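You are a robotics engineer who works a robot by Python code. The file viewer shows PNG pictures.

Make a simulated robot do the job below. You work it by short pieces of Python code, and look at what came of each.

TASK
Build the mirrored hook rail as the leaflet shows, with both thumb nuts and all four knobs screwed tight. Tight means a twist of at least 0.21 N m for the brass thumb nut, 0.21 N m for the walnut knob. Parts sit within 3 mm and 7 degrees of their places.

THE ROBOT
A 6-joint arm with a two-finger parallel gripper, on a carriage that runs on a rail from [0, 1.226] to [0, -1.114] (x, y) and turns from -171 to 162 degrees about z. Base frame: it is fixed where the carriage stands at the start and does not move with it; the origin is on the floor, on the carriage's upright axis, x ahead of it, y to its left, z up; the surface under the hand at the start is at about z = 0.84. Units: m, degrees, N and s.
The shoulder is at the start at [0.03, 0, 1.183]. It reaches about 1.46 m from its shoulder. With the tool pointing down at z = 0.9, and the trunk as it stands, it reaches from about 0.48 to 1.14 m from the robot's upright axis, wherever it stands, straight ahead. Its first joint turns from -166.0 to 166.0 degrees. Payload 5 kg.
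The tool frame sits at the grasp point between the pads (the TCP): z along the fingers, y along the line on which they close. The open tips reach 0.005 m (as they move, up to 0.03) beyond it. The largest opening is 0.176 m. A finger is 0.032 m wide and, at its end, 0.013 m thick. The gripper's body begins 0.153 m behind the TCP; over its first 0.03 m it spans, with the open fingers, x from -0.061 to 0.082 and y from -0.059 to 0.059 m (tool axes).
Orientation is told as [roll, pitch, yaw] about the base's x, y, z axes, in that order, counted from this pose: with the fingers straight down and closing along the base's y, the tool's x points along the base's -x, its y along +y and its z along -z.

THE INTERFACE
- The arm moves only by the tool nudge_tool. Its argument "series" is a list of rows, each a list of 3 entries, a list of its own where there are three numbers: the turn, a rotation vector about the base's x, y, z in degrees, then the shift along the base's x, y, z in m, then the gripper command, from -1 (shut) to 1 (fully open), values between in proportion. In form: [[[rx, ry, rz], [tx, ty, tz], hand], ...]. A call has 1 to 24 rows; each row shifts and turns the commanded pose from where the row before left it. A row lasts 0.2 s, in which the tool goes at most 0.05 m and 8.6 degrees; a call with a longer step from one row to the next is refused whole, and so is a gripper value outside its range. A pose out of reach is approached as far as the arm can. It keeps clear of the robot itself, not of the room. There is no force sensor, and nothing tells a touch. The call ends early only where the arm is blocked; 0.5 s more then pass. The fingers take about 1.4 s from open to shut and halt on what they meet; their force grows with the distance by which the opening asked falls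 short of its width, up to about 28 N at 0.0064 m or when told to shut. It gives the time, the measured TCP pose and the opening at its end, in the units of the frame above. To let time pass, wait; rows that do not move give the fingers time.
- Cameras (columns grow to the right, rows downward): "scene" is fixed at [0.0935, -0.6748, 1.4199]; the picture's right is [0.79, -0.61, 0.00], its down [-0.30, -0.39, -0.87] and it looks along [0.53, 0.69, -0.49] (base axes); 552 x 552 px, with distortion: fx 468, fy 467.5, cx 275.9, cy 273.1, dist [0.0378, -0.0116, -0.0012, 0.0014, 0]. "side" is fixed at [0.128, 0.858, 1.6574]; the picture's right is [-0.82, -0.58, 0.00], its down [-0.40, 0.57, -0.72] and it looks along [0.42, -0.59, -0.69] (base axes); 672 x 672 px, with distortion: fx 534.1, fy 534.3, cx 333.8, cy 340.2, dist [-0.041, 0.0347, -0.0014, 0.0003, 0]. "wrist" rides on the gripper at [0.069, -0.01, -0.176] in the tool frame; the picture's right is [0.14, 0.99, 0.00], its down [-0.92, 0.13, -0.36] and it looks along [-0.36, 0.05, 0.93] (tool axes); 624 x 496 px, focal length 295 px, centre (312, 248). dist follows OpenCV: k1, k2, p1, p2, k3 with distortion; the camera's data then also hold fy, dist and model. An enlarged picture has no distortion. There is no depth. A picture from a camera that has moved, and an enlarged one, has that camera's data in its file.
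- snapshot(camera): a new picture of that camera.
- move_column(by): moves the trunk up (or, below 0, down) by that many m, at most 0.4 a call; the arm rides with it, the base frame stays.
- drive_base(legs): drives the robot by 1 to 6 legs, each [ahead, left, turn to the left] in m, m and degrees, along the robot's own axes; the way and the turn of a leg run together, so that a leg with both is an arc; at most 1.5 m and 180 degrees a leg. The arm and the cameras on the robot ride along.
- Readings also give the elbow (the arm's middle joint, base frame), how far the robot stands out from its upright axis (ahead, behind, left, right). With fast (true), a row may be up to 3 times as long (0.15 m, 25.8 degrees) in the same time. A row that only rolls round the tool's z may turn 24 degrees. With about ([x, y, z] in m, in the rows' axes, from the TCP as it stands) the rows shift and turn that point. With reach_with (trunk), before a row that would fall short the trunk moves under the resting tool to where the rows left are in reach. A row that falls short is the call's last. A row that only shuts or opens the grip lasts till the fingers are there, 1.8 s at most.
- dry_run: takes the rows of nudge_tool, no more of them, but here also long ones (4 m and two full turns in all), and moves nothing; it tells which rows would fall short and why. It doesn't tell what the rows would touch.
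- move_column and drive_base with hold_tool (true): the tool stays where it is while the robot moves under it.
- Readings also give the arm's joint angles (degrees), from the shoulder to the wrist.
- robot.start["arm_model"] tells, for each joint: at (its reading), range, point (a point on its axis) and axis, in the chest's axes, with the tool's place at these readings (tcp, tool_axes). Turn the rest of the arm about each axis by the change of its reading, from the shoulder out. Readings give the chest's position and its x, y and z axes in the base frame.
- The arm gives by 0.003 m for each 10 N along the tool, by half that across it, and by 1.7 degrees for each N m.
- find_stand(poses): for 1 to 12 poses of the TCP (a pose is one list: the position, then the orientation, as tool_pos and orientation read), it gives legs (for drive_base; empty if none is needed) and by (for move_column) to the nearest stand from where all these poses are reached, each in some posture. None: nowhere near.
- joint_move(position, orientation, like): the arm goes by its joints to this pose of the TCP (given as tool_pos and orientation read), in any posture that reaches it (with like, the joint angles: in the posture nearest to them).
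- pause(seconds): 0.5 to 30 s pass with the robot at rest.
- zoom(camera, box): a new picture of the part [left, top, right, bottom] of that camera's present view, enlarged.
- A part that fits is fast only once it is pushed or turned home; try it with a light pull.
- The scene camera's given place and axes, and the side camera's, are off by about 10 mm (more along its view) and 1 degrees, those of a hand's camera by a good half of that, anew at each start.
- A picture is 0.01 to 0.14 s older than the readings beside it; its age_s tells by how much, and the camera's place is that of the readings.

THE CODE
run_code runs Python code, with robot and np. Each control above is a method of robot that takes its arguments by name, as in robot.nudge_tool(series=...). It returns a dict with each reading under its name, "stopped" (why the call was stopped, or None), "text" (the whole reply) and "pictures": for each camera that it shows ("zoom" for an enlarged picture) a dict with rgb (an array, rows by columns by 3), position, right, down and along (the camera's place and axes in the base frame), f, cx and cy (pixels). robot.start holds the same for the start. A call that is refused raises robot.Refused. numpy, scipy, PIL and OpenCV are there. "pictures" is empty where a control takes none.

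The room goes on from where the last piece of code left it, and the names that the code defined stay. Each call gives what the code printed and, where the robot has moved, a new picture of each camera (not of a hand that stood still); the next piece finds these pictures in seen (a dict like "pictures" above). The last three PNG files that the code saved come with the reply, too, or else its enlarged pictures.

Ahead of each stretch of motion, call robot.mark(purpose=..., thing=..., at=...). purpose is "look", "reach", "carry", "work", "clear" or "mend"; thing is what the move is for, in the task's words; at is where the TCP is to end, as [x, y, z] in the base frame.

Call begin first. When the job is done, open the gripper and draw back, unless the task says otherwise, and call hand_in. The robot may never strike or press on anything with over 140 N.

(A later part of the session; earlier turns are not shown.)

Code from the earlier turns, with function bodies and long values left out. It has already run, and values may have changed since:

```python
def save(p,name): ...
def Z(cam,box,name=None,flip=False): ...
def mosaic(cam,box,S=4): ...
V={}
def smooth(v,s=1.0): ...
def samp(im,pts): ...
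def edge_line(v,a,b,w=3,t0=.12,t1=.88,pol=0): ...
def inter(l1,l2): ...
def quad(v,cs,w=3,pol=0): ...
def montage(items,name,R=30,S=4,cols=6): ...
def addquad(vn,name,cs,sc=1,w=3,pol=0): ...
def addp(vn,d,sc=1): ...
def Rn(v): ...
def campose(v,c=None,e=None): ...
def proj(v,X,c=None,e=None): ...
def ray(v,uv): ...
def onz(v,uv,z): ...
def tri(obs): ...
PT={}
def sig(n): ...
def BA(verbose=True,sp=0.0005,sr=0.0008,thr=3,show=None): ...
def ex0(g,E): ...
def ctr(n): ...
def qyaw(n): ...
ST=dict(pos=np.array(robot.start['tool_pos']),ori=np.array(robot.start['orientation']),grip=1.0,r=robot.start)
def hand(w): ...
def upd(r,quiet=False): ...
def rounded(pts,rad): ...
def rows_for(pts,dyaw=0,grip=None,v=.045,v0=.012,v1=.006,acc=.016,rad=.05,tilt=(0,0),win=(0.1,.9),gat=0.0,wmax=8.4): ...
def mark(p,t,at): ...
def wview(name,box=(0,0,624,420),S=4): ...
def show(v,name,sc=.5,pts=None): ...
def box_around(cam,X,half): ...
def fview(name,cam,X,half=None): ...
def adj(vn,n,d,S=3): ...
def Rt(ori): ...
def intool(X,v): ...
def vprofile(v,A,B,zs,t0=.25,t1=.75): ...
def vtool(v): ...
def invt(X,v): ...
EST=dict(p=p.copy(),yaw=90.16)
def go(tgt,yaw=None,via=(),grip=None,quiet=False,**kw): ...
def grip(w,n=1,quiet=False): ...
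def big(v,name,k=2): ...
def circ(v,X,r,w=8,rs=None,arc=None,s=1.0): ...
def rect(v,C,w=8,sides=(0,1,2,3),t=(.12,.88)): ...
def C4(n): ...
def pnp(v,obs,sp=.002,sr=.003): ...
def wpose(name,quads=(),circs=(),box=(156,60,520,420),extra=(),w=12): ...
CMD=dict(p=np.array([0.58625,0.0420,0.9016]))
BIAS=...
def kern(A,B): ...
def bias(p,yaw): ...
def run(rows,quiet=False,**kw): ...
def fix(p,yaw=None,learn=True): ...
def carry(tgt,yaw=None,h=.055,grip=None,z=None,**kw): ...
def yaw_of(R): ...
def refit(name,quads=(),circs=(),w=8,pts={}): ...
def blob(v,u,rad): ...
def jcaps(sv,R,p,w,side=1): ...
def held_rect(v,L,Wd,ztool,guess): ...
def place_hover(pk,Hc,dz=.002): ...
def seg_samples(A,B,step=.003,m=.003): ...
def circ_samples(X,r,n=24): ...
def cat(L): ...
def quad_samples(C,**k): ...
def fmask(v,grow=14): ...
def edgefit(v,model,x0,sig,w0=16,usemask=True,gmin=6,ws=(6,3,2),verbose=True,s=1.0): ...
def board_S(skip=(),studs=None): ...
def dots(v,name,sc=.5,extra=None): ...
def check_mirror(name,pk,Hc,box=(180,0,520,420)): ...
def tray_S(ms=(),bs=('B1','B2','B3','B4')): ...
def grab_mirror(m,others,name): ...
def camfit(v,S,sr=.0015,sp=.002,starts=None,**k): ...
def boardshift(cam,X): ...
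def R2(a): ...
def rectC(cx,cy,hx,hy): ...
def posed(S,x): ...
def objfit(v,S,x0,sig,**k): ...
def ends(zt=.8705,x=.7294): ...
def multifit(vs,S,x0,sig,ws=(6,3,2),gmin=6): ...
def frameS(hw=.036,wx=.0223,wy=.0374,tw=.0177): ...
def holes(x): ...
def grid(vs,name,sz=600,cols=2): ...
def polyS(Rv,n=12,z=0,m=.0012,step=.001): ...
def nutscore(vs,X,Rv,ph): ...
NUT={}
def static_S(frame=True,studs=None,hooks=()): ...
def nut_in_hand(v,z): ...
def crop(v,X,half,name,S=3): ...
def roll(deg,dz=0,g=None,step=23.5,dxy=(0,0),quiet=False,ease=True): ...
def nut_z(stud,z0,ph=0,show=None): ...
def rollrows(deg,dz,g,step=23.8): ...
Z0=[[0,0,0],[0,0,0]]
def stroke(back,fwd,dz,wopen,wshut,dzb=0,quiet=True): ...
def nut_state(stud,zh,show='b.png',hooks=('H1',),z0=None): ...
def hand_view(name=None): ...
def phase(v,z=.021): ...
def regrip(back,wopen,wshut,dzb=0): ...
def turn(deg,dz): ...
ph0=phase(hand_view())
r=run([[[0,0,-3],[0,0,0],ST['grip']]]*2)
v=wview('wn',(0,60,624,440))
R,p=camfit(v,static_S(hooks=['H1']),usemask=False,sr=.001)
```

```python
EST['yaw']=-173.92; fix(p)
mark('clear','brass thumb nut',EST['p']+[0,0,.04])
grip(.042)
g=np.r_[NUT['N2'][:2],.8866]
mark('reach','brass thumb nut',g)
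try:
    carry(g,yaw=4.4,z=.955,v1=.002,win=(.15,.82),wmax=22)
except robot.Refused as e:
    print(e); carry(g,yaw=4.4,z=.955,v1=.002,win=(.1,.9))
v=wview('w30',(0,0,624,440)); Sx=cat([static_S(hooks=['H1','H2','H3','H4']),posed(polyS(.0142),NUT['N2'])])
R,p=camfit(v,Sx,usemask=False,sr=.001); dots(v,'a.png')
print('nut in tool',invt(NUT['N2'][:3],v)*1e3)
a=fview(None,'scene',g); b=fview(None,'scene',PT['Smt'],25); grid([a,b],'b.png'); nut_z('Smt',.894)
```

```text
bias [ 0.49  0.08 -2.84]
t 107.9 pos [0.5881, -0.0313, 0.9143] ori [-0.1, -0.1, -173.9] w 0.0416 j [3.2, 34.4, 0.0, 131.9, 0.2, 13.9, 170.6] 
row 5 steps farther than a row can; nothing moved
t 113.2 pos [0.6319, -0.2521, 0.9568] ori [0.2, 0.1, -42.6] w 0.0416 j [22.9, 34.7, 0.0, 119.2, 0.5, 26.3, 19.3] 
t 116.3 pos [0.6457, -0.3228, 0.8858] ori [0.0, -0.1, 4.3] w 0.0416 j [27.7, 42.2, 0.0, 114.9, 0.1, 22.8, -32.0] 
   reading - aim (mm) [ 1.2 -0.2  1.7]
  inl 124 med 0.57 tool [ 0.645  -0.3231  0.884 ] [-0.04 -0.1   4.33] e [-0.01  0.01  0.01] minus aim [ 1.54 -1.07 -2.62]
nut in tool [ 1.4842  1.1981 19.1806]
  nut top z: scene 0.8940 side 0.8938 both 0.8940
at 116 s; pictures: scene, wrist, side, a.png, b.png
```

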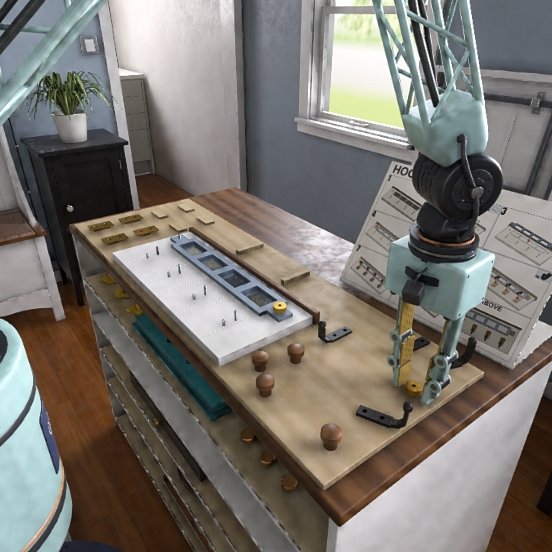

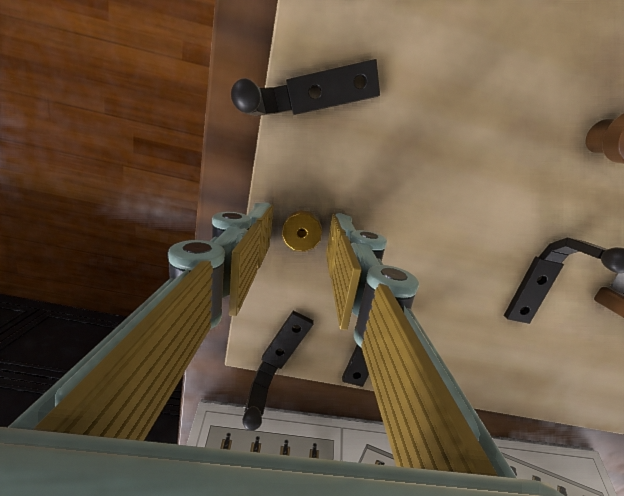

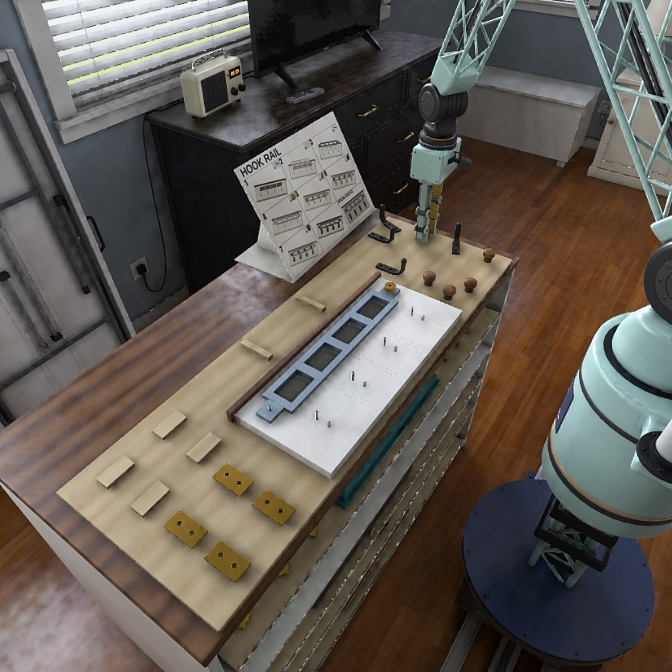

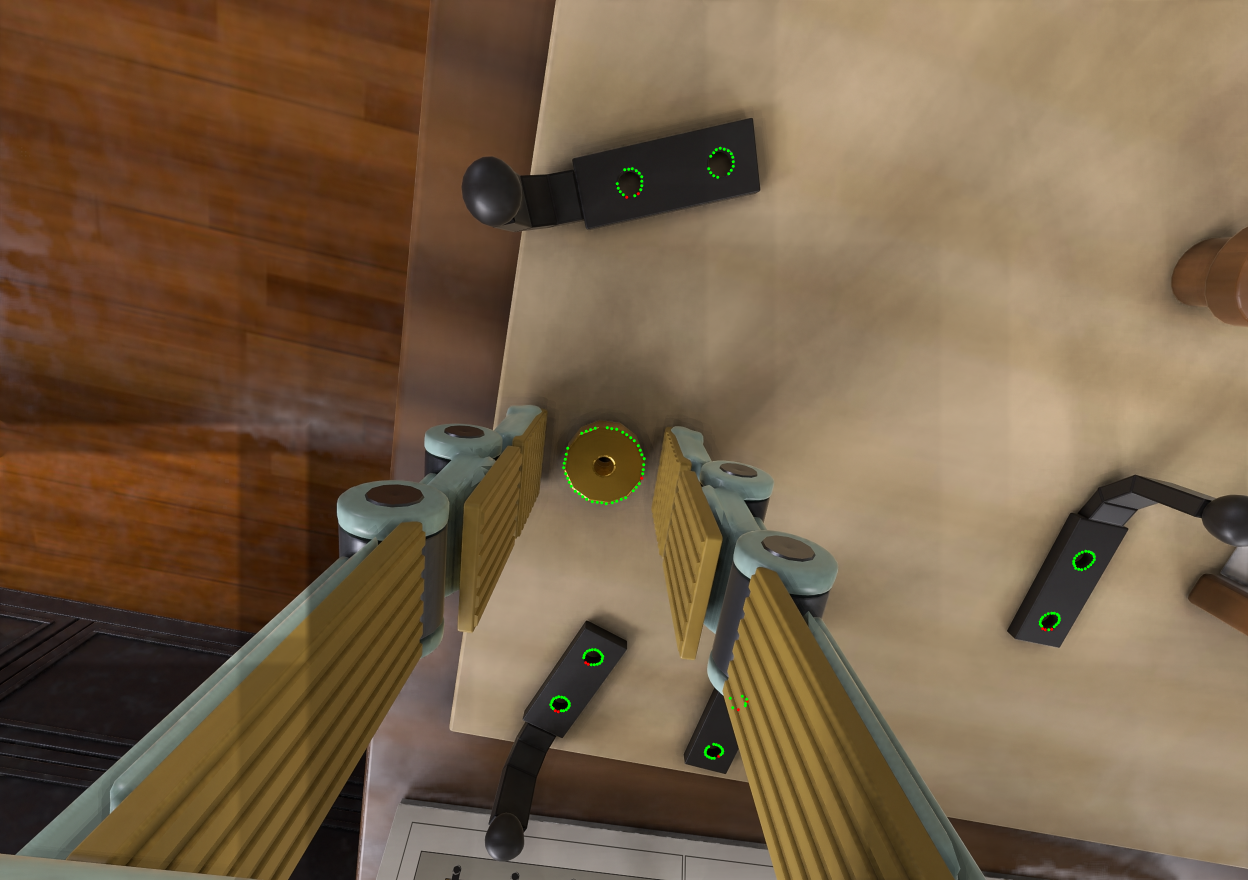

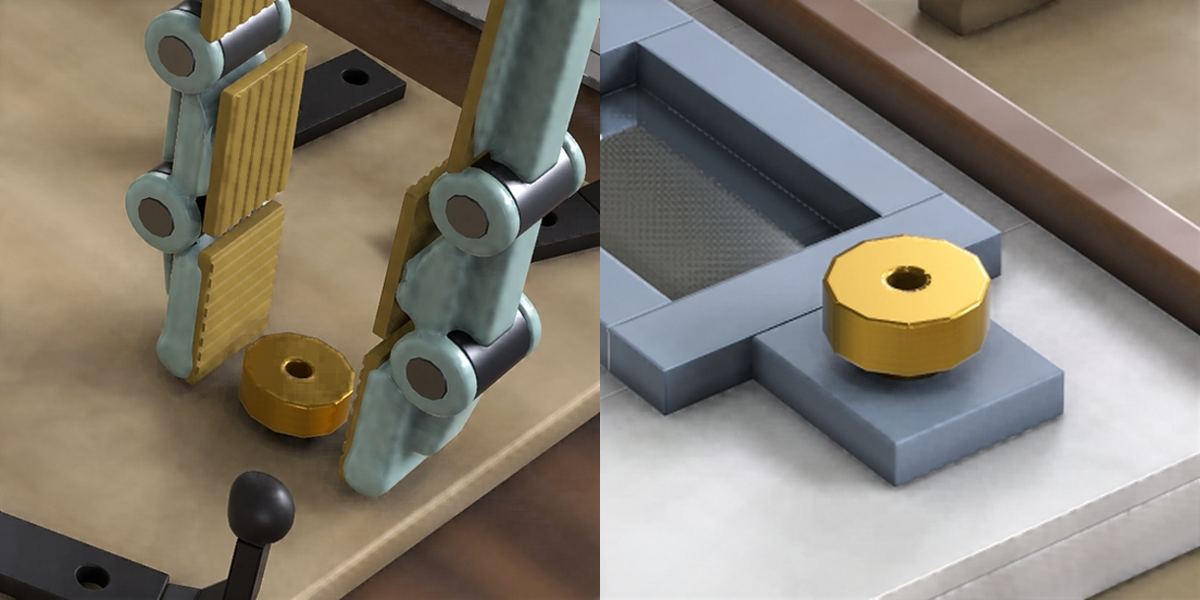

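```python
print(ST['r']['text']); BIAS.pop()
print('bias now',(p-CMD['p'])*1e3,'model',bias(p,4.4)*1e3)
def rebase(p,yaw):
    d=(p-CMD['p'])-bias(p,yaw); CMD['p']=CMD['p']+d; EST['p']=p.copy(); EST['yaw']=yaw; print('  rebased',(d*1e3).round(2))
CMD['p'][2]+=(p-CMD['p']-bias(p,4.4))[2]
fix(p,4.33)
go(np.r_[NUT['N2'][:2],.8862],grip=hand(.033),quiet=True)
grip(.018)
v=wview('w31',(0,0,624,440)); R,p=camfit(v,static_S(hooks=['H1','H2','H3','H4']),usemask=False,sr=.001)
NH=nut_in_hand(v,p[2]-.8649)
```

```text
time_s: 116.3
tool_pos: [0.6457, -0.3228, 0.8858]
orientation: [0.0, -0.1, 4.3]
grip_width: 0.0416
joint angles: [27.7, 42.2, 0.0, 114.9, 0.1, 22.8, -32.0]
elbow: [0.4442, -0.2181, 1.6341]
joints allow a turn about the tool's z of: [200.0, -140.0]
trunk travel left (down, up): [-0.15, 0.2]
robot x, y, heading: [-0.0018, 0.0026, 0.0]
stands out: [0.715, 0.247, 1.457, 1.344]
chest position: [-0.001, -0.0001, 1.182]
chest axes: [[1.0, 0.0, 0.0], [0.0, 1.0, 0.0], [0.0, 0.0, 1.0]]
bias now [ 1.042  -0.3632 -2.9563] model [-0.4536  0.6607 -0.0485]
  bias [ 1.04 -0.36 -0.05]
t 117.8 pos [0.6444, -0.3209, 0.8867] ori [0.0, -0.1, 4.3] w 0.0282 j [27.6, 42.0, 0.0, 115.1, 0.1, 22.7, -32.0] 
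  inl 91 med 0.43 tool [ 0.6432 -0.3218  0.8857] [ 0.   -0.28  4.31] e [ 0.04 -0.22 -0.05] minus aim [-0.29  0.23 -0.55]
  nut in tool [ 0.25 -0.04 20.75] phase to hand 0.05
at 118 s; pictures: scene, wrist, side, 826_zoom.png, 827_zoom.png, 828_zoom.png
```

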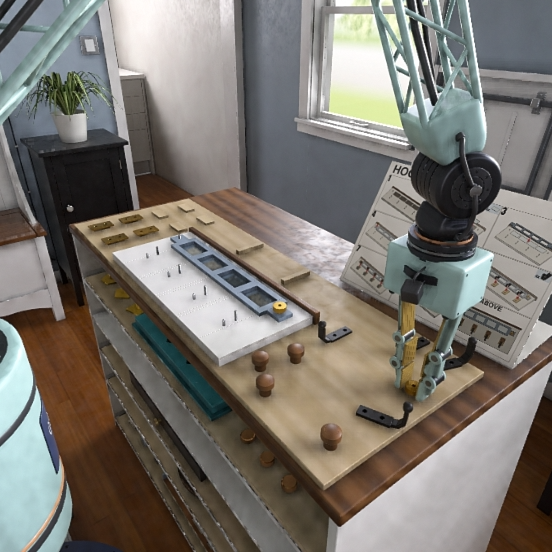

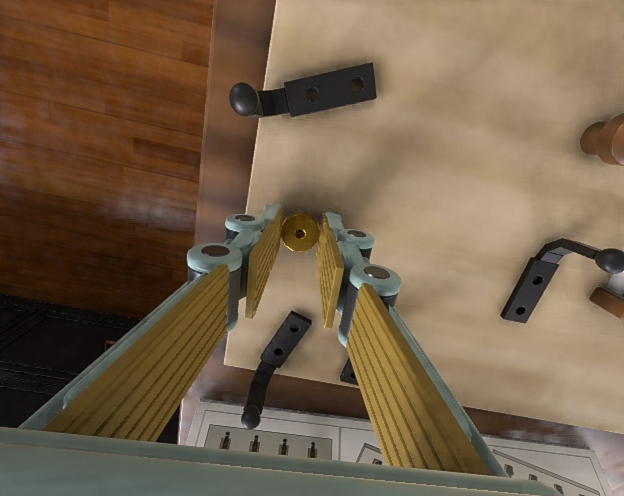

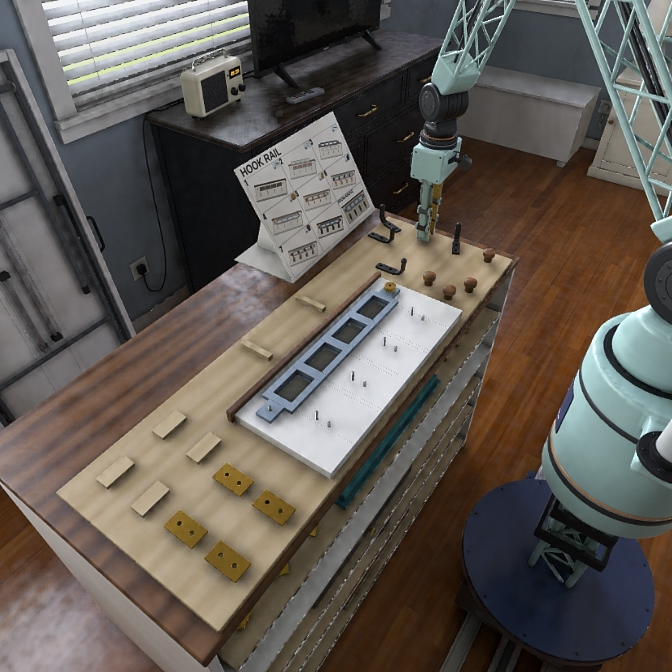

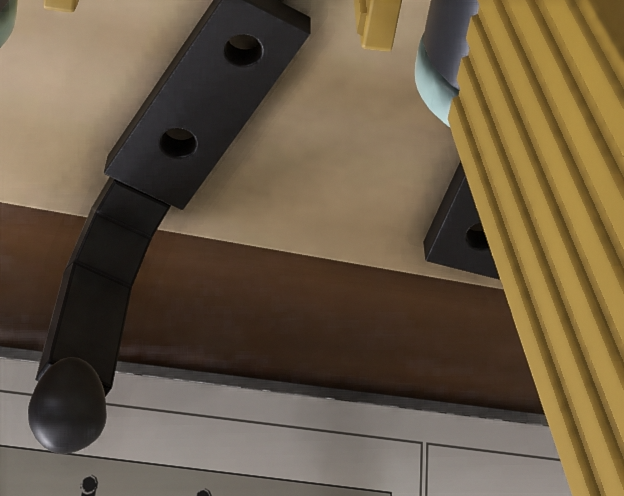

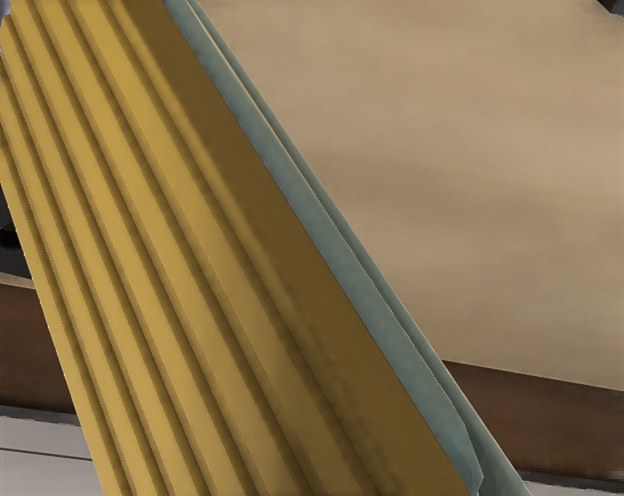

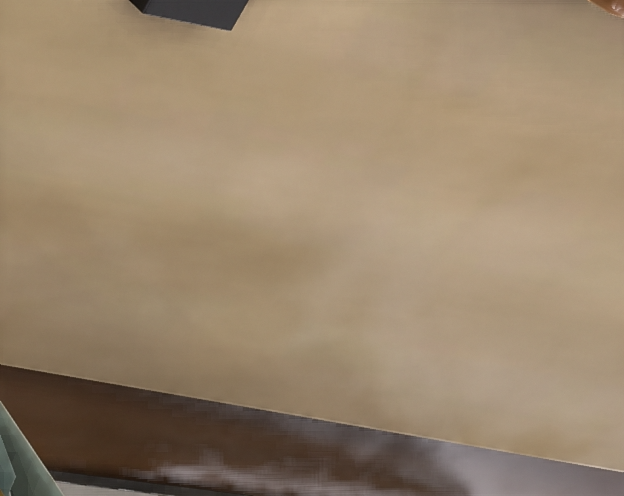

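```python
def rows_for(pts,dyaw=0,grip=None,v=.045,v0=.012,v1=.006,acc=.016,rad=.05,tilt=(0,0),win=(0.1,.9),gat=0.0,wmax=8.55,a=.3):
    P=rounded(pts,rad); s=np.r_[0,np.cumsum(np.linalg.norm(np.diff(P,axis=0),axis=1))]; L=s[-1]
    for n in range(1,200):
        i=np.arange(n); cap=np.minimum(np.minimum(v0+acc*i,v1+acc*.6*(n-1-i)),v)
        u=(np.arange(n+1)/n-win[0])/(win[1]-win[0]); u=np.clip(u,0,1)
        f=np.where(u<a,u*u/(2*a),np.where(u>1-a,1-a-(1-u)**2/(2*a),u-a/2))/(1-a)
        if cap.sum()>=L and np.abs(np.diff(f)*dyaw).max()<=wmax: break
    ss=np.r_[0,np.cumsum(cap)]*L/cap.sum()
    Q=np.stack([np.interp(ss,s,P[:,k]) for k in range(3)],1)
    g0=ST['grip']; g=g0 if grip is None else grip
    return [[[float(tilt[0]*df),float(tilt[1]*df),float(dyaw*df)],[float(x) for x in d],float(g if k/n>=gat else g0)] for k,(d,df) in enumerate(zip(np.diff(Q,axis=0),np.diff(f)))]
fix(p,4.31)
t=np.r_[PT['Spt'][:2],.8899+.0025+.015+.0208]
print(len(rows_for([p,p+[0,0,.07],t+[0,0,.03],t],dyaw=195,win=(0,1),a=.04,v1=.002)))
mark('carry','brass thumb nut',t-[0,0,.009])
carry(t,yaw=199.3,z=.96,v1=.002,rad=.03,win=(0,1),a=.04)
v=wview('w32',(0,0,624,440)); R,p=camfit(v,static_S(),usemask=False,sr=.001); dots(v,'a.png')
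h=nut_in_hand(v,NH[2]); print('nut - stud',(p+R@h-PT['Spt'])*1e3)
crop(v,p+R@h,130,'b.png')
```

```text
bias [ 0.75 -0.13 -0.59]
24
t 123.1 pos [0.5888, 0.4053, 0.9328] ori [-0.3, 0.0, -160.6] w 0.0282 j [-35.9, 38.3, 0.0, 115.1, 0.4, 26.6, -163.7] 
   reading - aim (mm) [2.5 1.  2.7]
  inl 304 med 0.39 tool [0.5885 0.4059 0.9311] [  -0.31   -0.07 -160.7 ] e [0.14 0.05 0.06] minus aim [1.37 0.07 2.86]
  nut in tool [ 0.24 -0.09 20.75] phase to hand -1.65
nut - stud [ 1.5009  0.3344 20.2622]
at 123 s; pictures: scene, wrist, side, a.png, b.png
```

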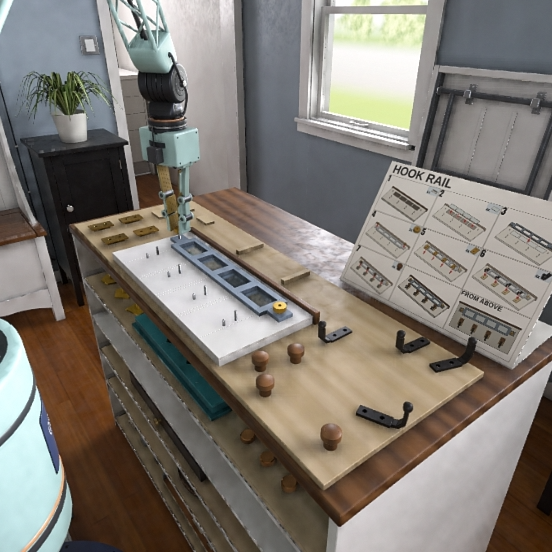

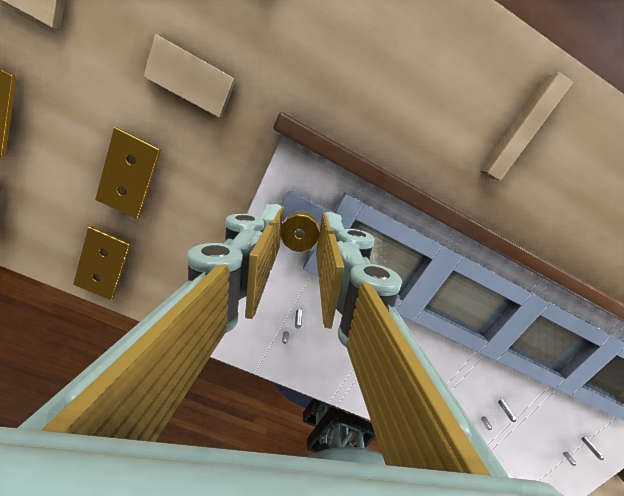

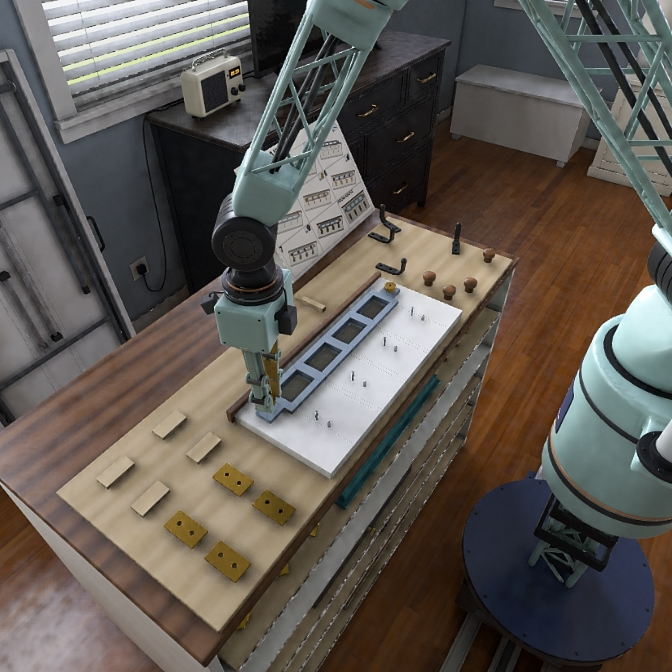

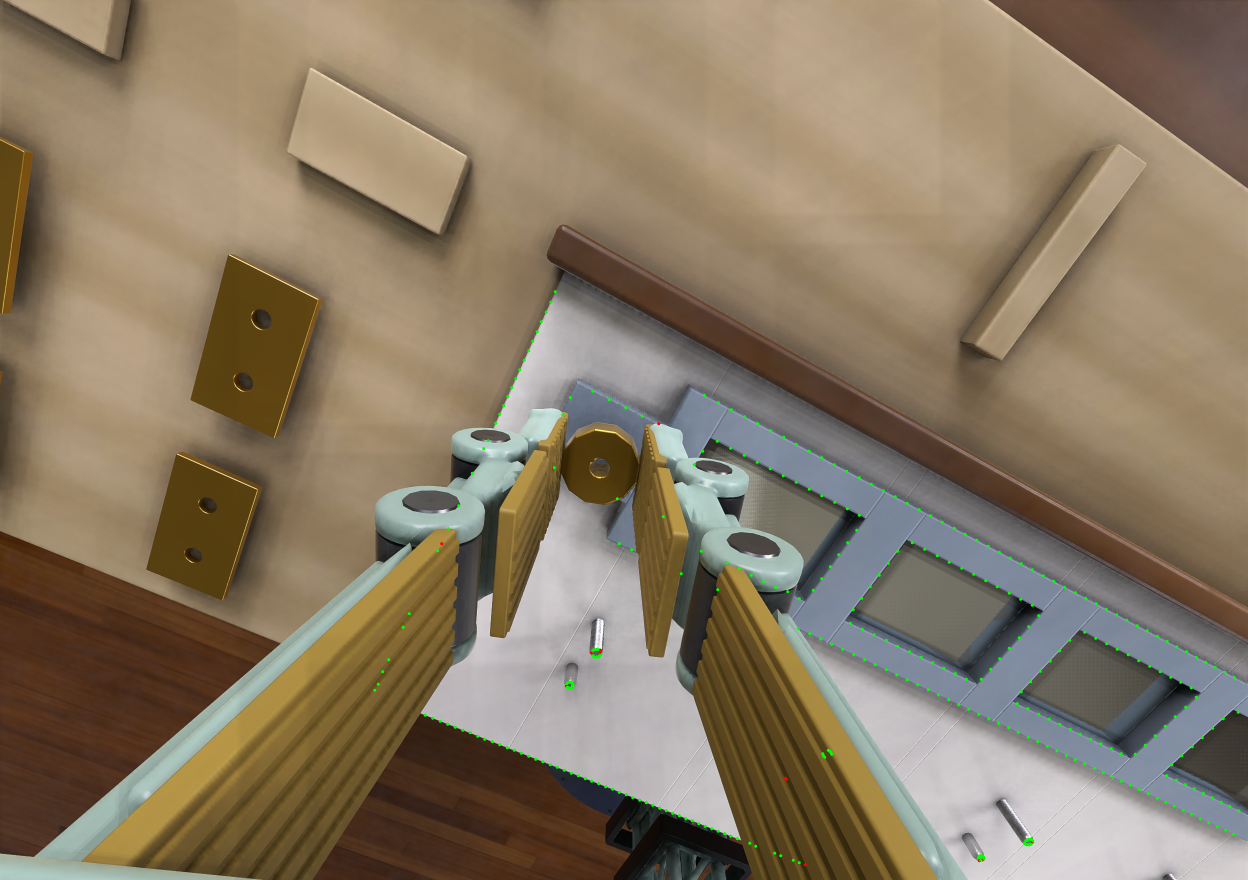

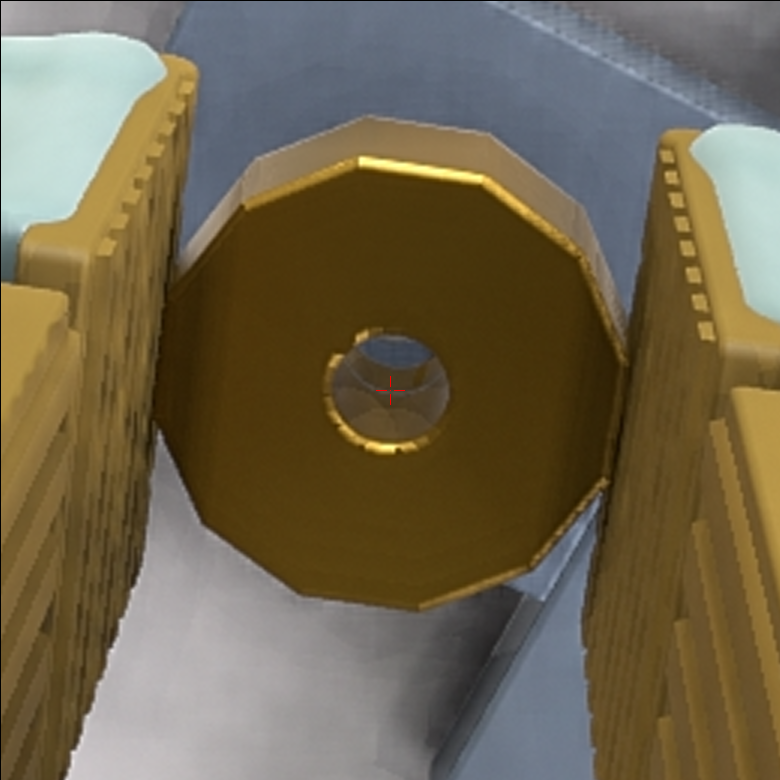

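```python
CMD['p'][2]+=.00291
for i in(-1,-2): BIAS[i]=(BIAS[i][0],BIAS[i][1],BIAS[i][2]-[0,0,.00291])
fix(p,199.3)
mark('work','brass thumb nut',np.r_[PT['Spt'][:2],.9148])
t=np.r_[EST['p'][:2]+[-.0014,-.0003],.9183]
go(t,via=[np.r_[t[:2],EST['p'][2]-.0025]],v=.0025,v0=.0015,v1=.001,rad=.001)
v,R,p,z=nut_state('Spt',NH[2],hooks=()); print(phase(v,NH[2]))
```

```text
bias [ 3.    1.41 -2.57]
t 124.5 pos [0.5872, 0.4045, 0.9194] ori [-0.2, -0.1, -160.7] w 0.0282 j [-35.9, 39.2, 0.0, 115.4, 0.4, 25.5, -163.6] 
   reading - aim (mm) [ 0.1 -1.1  1.1]
  inl 268 med 0.37 tool [0.5873 0.4057 0.9184] [  -0.27   -0.25 -160.81] e [ 0.05  0.22 -0.08] minus aim [0.15 0.15 0.08]
  nut in tool [ 0.38 -0.04 20.75] phase to hand -0.25
  nut - stud [0.35 0.15 7.58]
  nut top z: scene 0.8978 side 0.9016 both 0.8980
-0.1
at 125 s; pictures: scene, wrist, side, b.png
```

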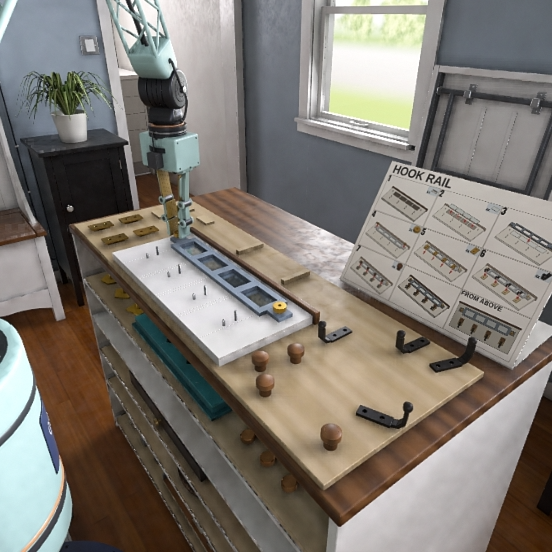

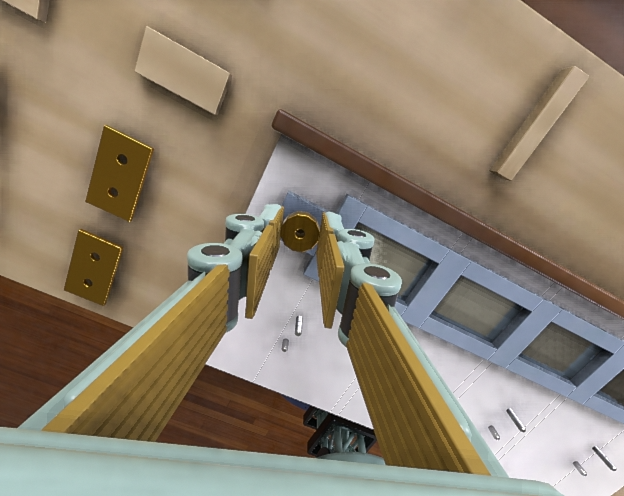

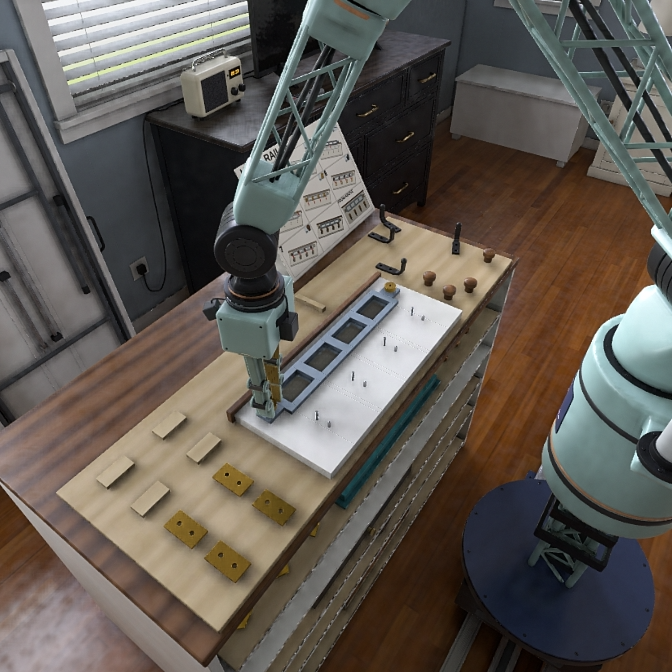

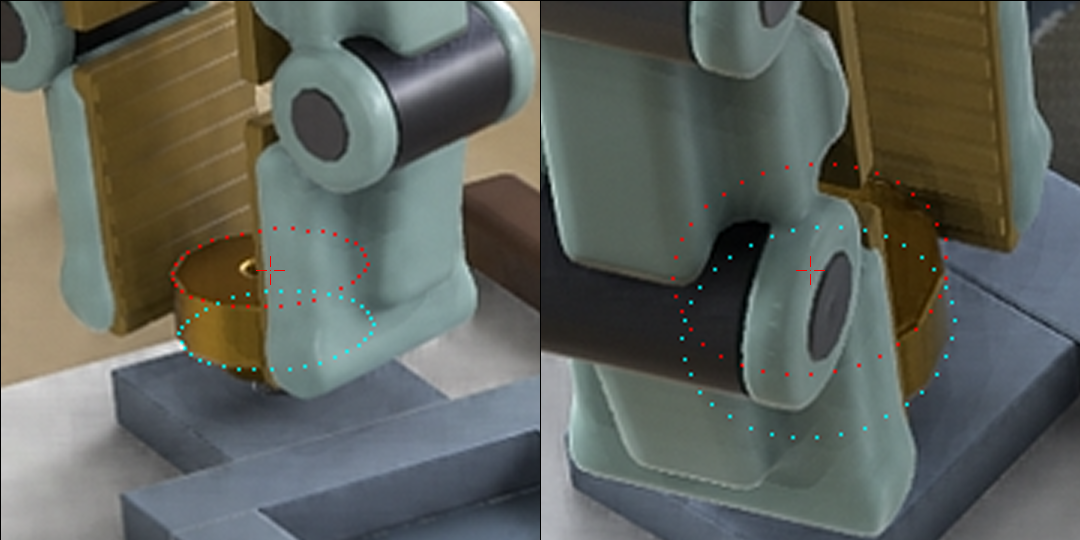

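```python
r=turn(330,-.0017); print(r['time_s'],r['grip_width'],r['tool_pos'],r['joint angles'])
v,R,p,z=nut_state('Spt',NH[2],hooks=()); print(phase(v,NH[2]))
```

```text
129.0 0.0282 [0.5869, 0.4053, 0.9187] [-36.0, 39.3, 0.0, 115.3, -0.1, 25.5, 166.8]
  inl 189 med 0.22 tool [0.5873 0.4054 0.9164] [  -0.32   -0.39 -130.64] e [ 0.    0.39 -0.01] minus aim [ 0.19 -0.22 -0.23]
  nut in tool [ 0.26 -0.07 20.75] phase to hand 0.7
  nut - stud [ 0.1  -0.24  5.57]
  nut top z: scene 0.8970 side 0.8958 both 0.8970
0.7
at 129 s; pictures: scene, wrist, side, b.png
```

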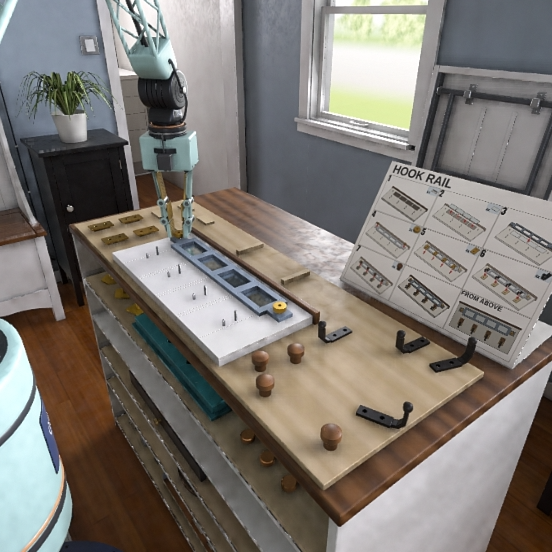

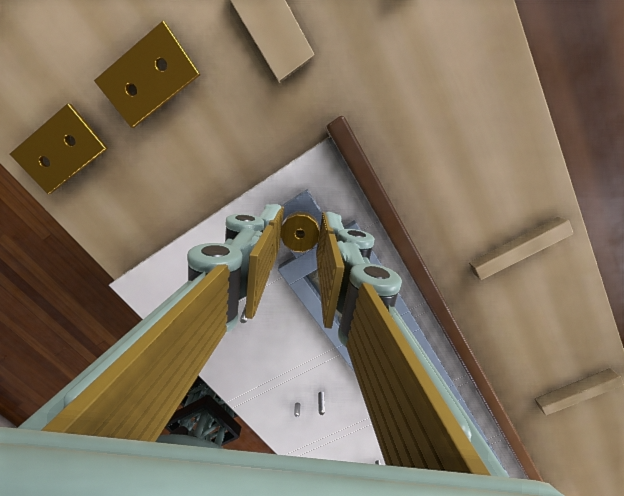

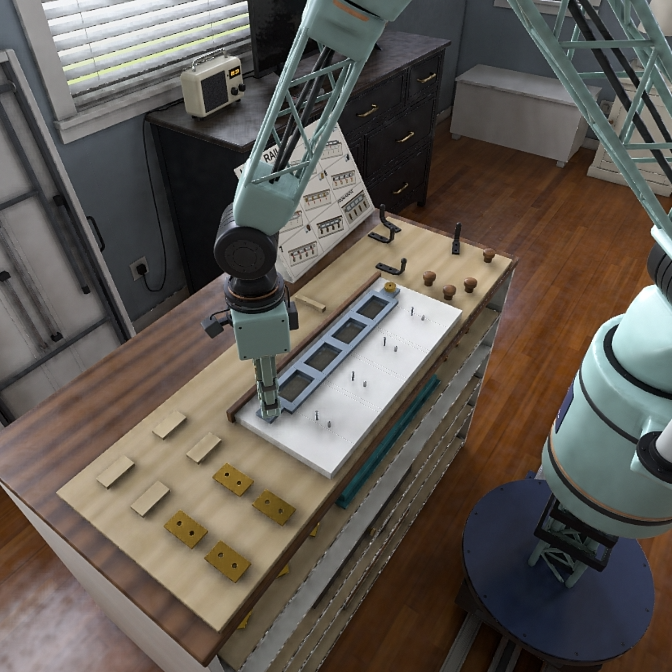

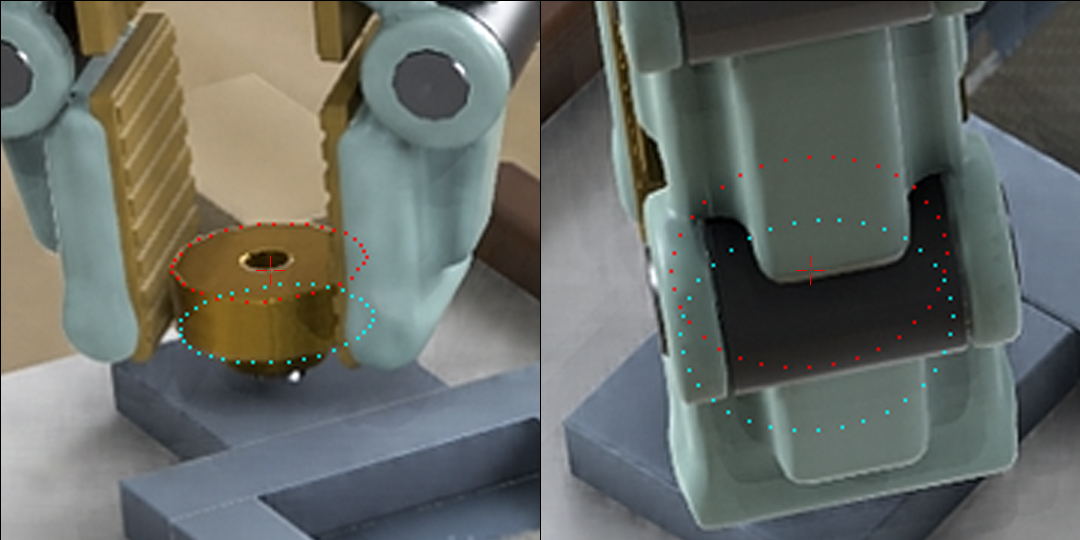

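```python
for b,f in [(337,337),(315,315),(315,315)]:
    stroke(b,f,-.0009,.036,.018,dzb=.0005 if b==337 else 0)
    z=nut_z('Spt',EST['p'][2]-.021,show='b.png'); print(phase(hand_view()))
    if z<.8942: break
```

```text
t 139.4 w 0.0262 0.0262 z 0.9166 0.9161 yaw -153.6 -130.6 aim -130.7 j7 166.8 None
  nut top z: scene 0.8962 side 0.8942 both 0.8962
-9.5
t 149.3 w 0.0262 0.0262 z 0.9157 0.9151 yaw -175.4 -130.9 aim -130.7 j7 166.9 None
  nut top z: scene 0.8953 side 0.8935 both 0.8953
7.9
t 159.2 w 0.0262 0.0262 z 0.9148 0.9143 yaw -175.6 -130.9 aim -130.7 j7 166.6 None
  nut top z: scene 0.8944 side 0.8918 both 0.8944
-8.7
at 159 s; pictures: scene, wrist, side, b.png
```

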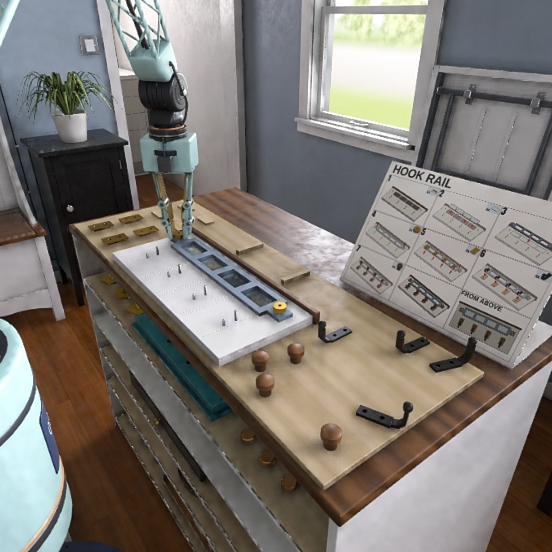

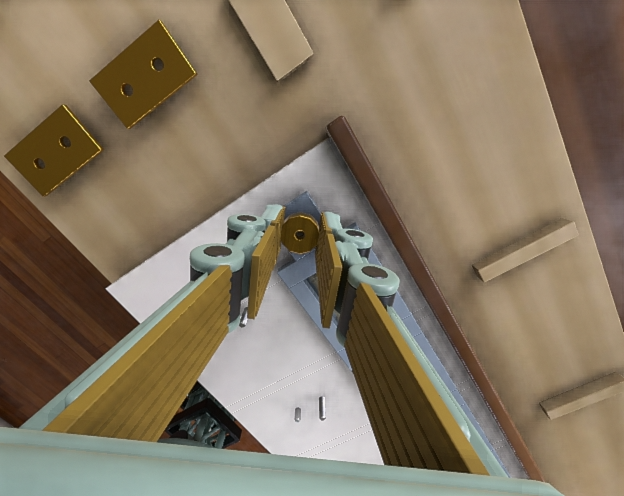

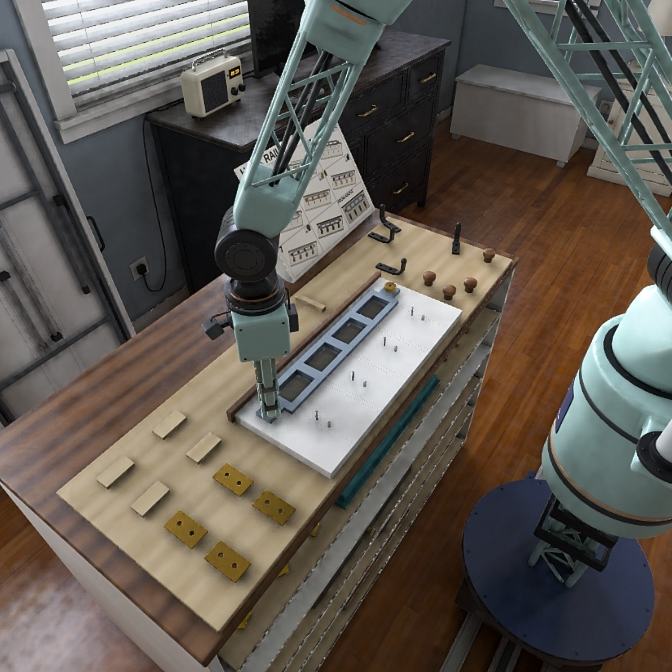

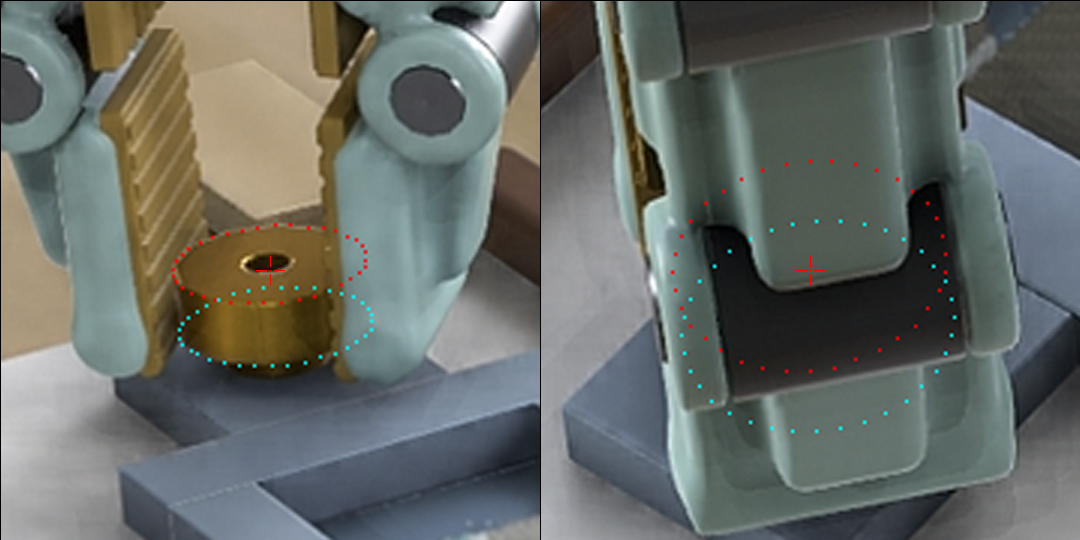

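```python
def finish(parts,dzs,ph_f):
    ph0=ph_f(); print('start',ST['r']['grip_width'],ph0)
    for d,dz in zip(parts,dzs):
        r=turn(d,dz); ph=ph_f(); still=abs((ph-ph0-d+15)%30-15)<2.0
        print(r['time_s'],'w',r['grip_width'],'yaw',r['orientation'][2],'aim',round(EST['yaw'],1),'phase',ph,'still' if still else '',r['stopped']); ph0=ph
        if still: return True
    return False
regrip(315,.036,.018,dzb=.0003)
ok=finish([200,70,45],[-.0005,0,0],lambda:phase(hand_view(),.020))
v,R,p,z=nut_state('Spt',.020,hooks=())
```

```text
start 0.0262 7.4
167.5 w 0.0282 yaw -15.3 aim -15.7 phase -1.7 still None
  inl 157 med 0.42 tool [0.5869 0.4062 0.9116] [  0.28  -0.19 -15.23] e [-0.04 -0.   -0.05] minus aim [-0.25  0.64 -2.55]
  nut in tool [-0.59 -0.28 20.  ] phase to hand -2.12
  nut - stud [0.3  0.06 1.6 ]
  nut top z: scene 0.8876 side 0.8938 both 0.8938
at 168 s; pictures: scene, wrist, side, b.png
```

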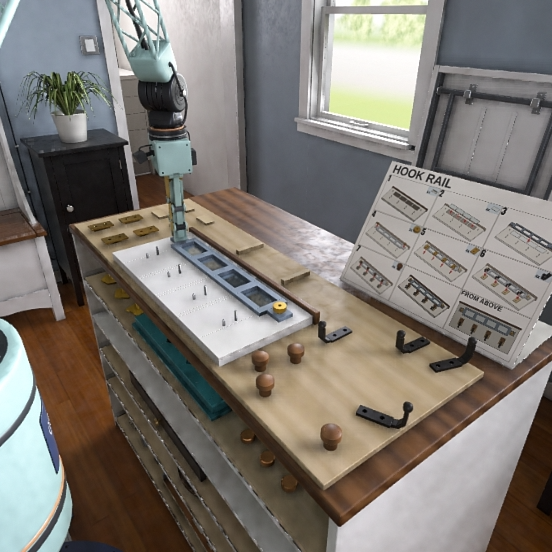

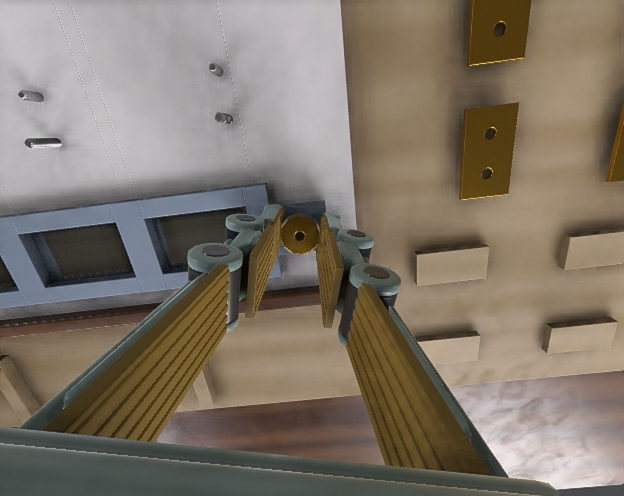

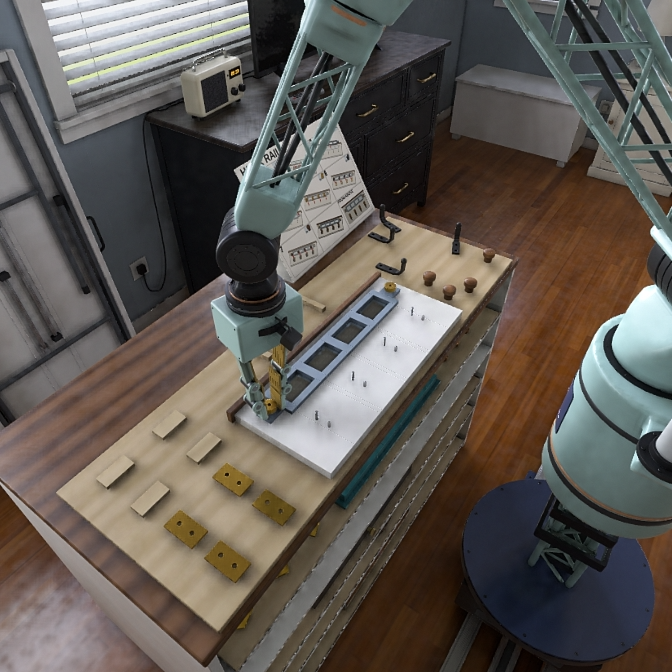

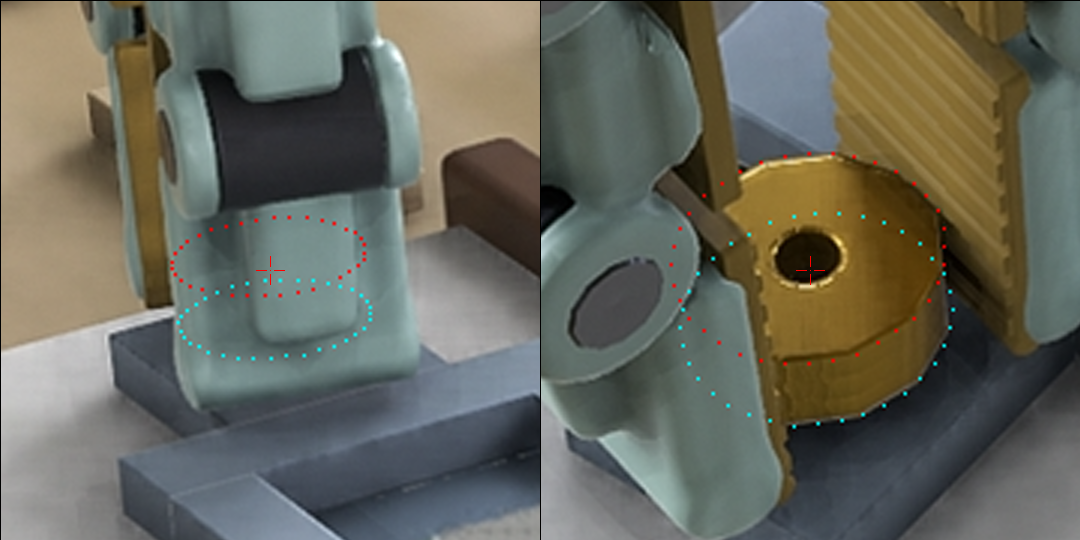

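```python
ok=finish([70],[.0007],lambda:phase(hand_view(),.0185))
```

```text
start 0.0282 -2.0
168.8 w 0.0261 yaw -85.1 aim -85.7 phase 8.7 still None
at 169 s; pictures: scene, wrist, side, 943_zoom.png, 945_zoom.png
```

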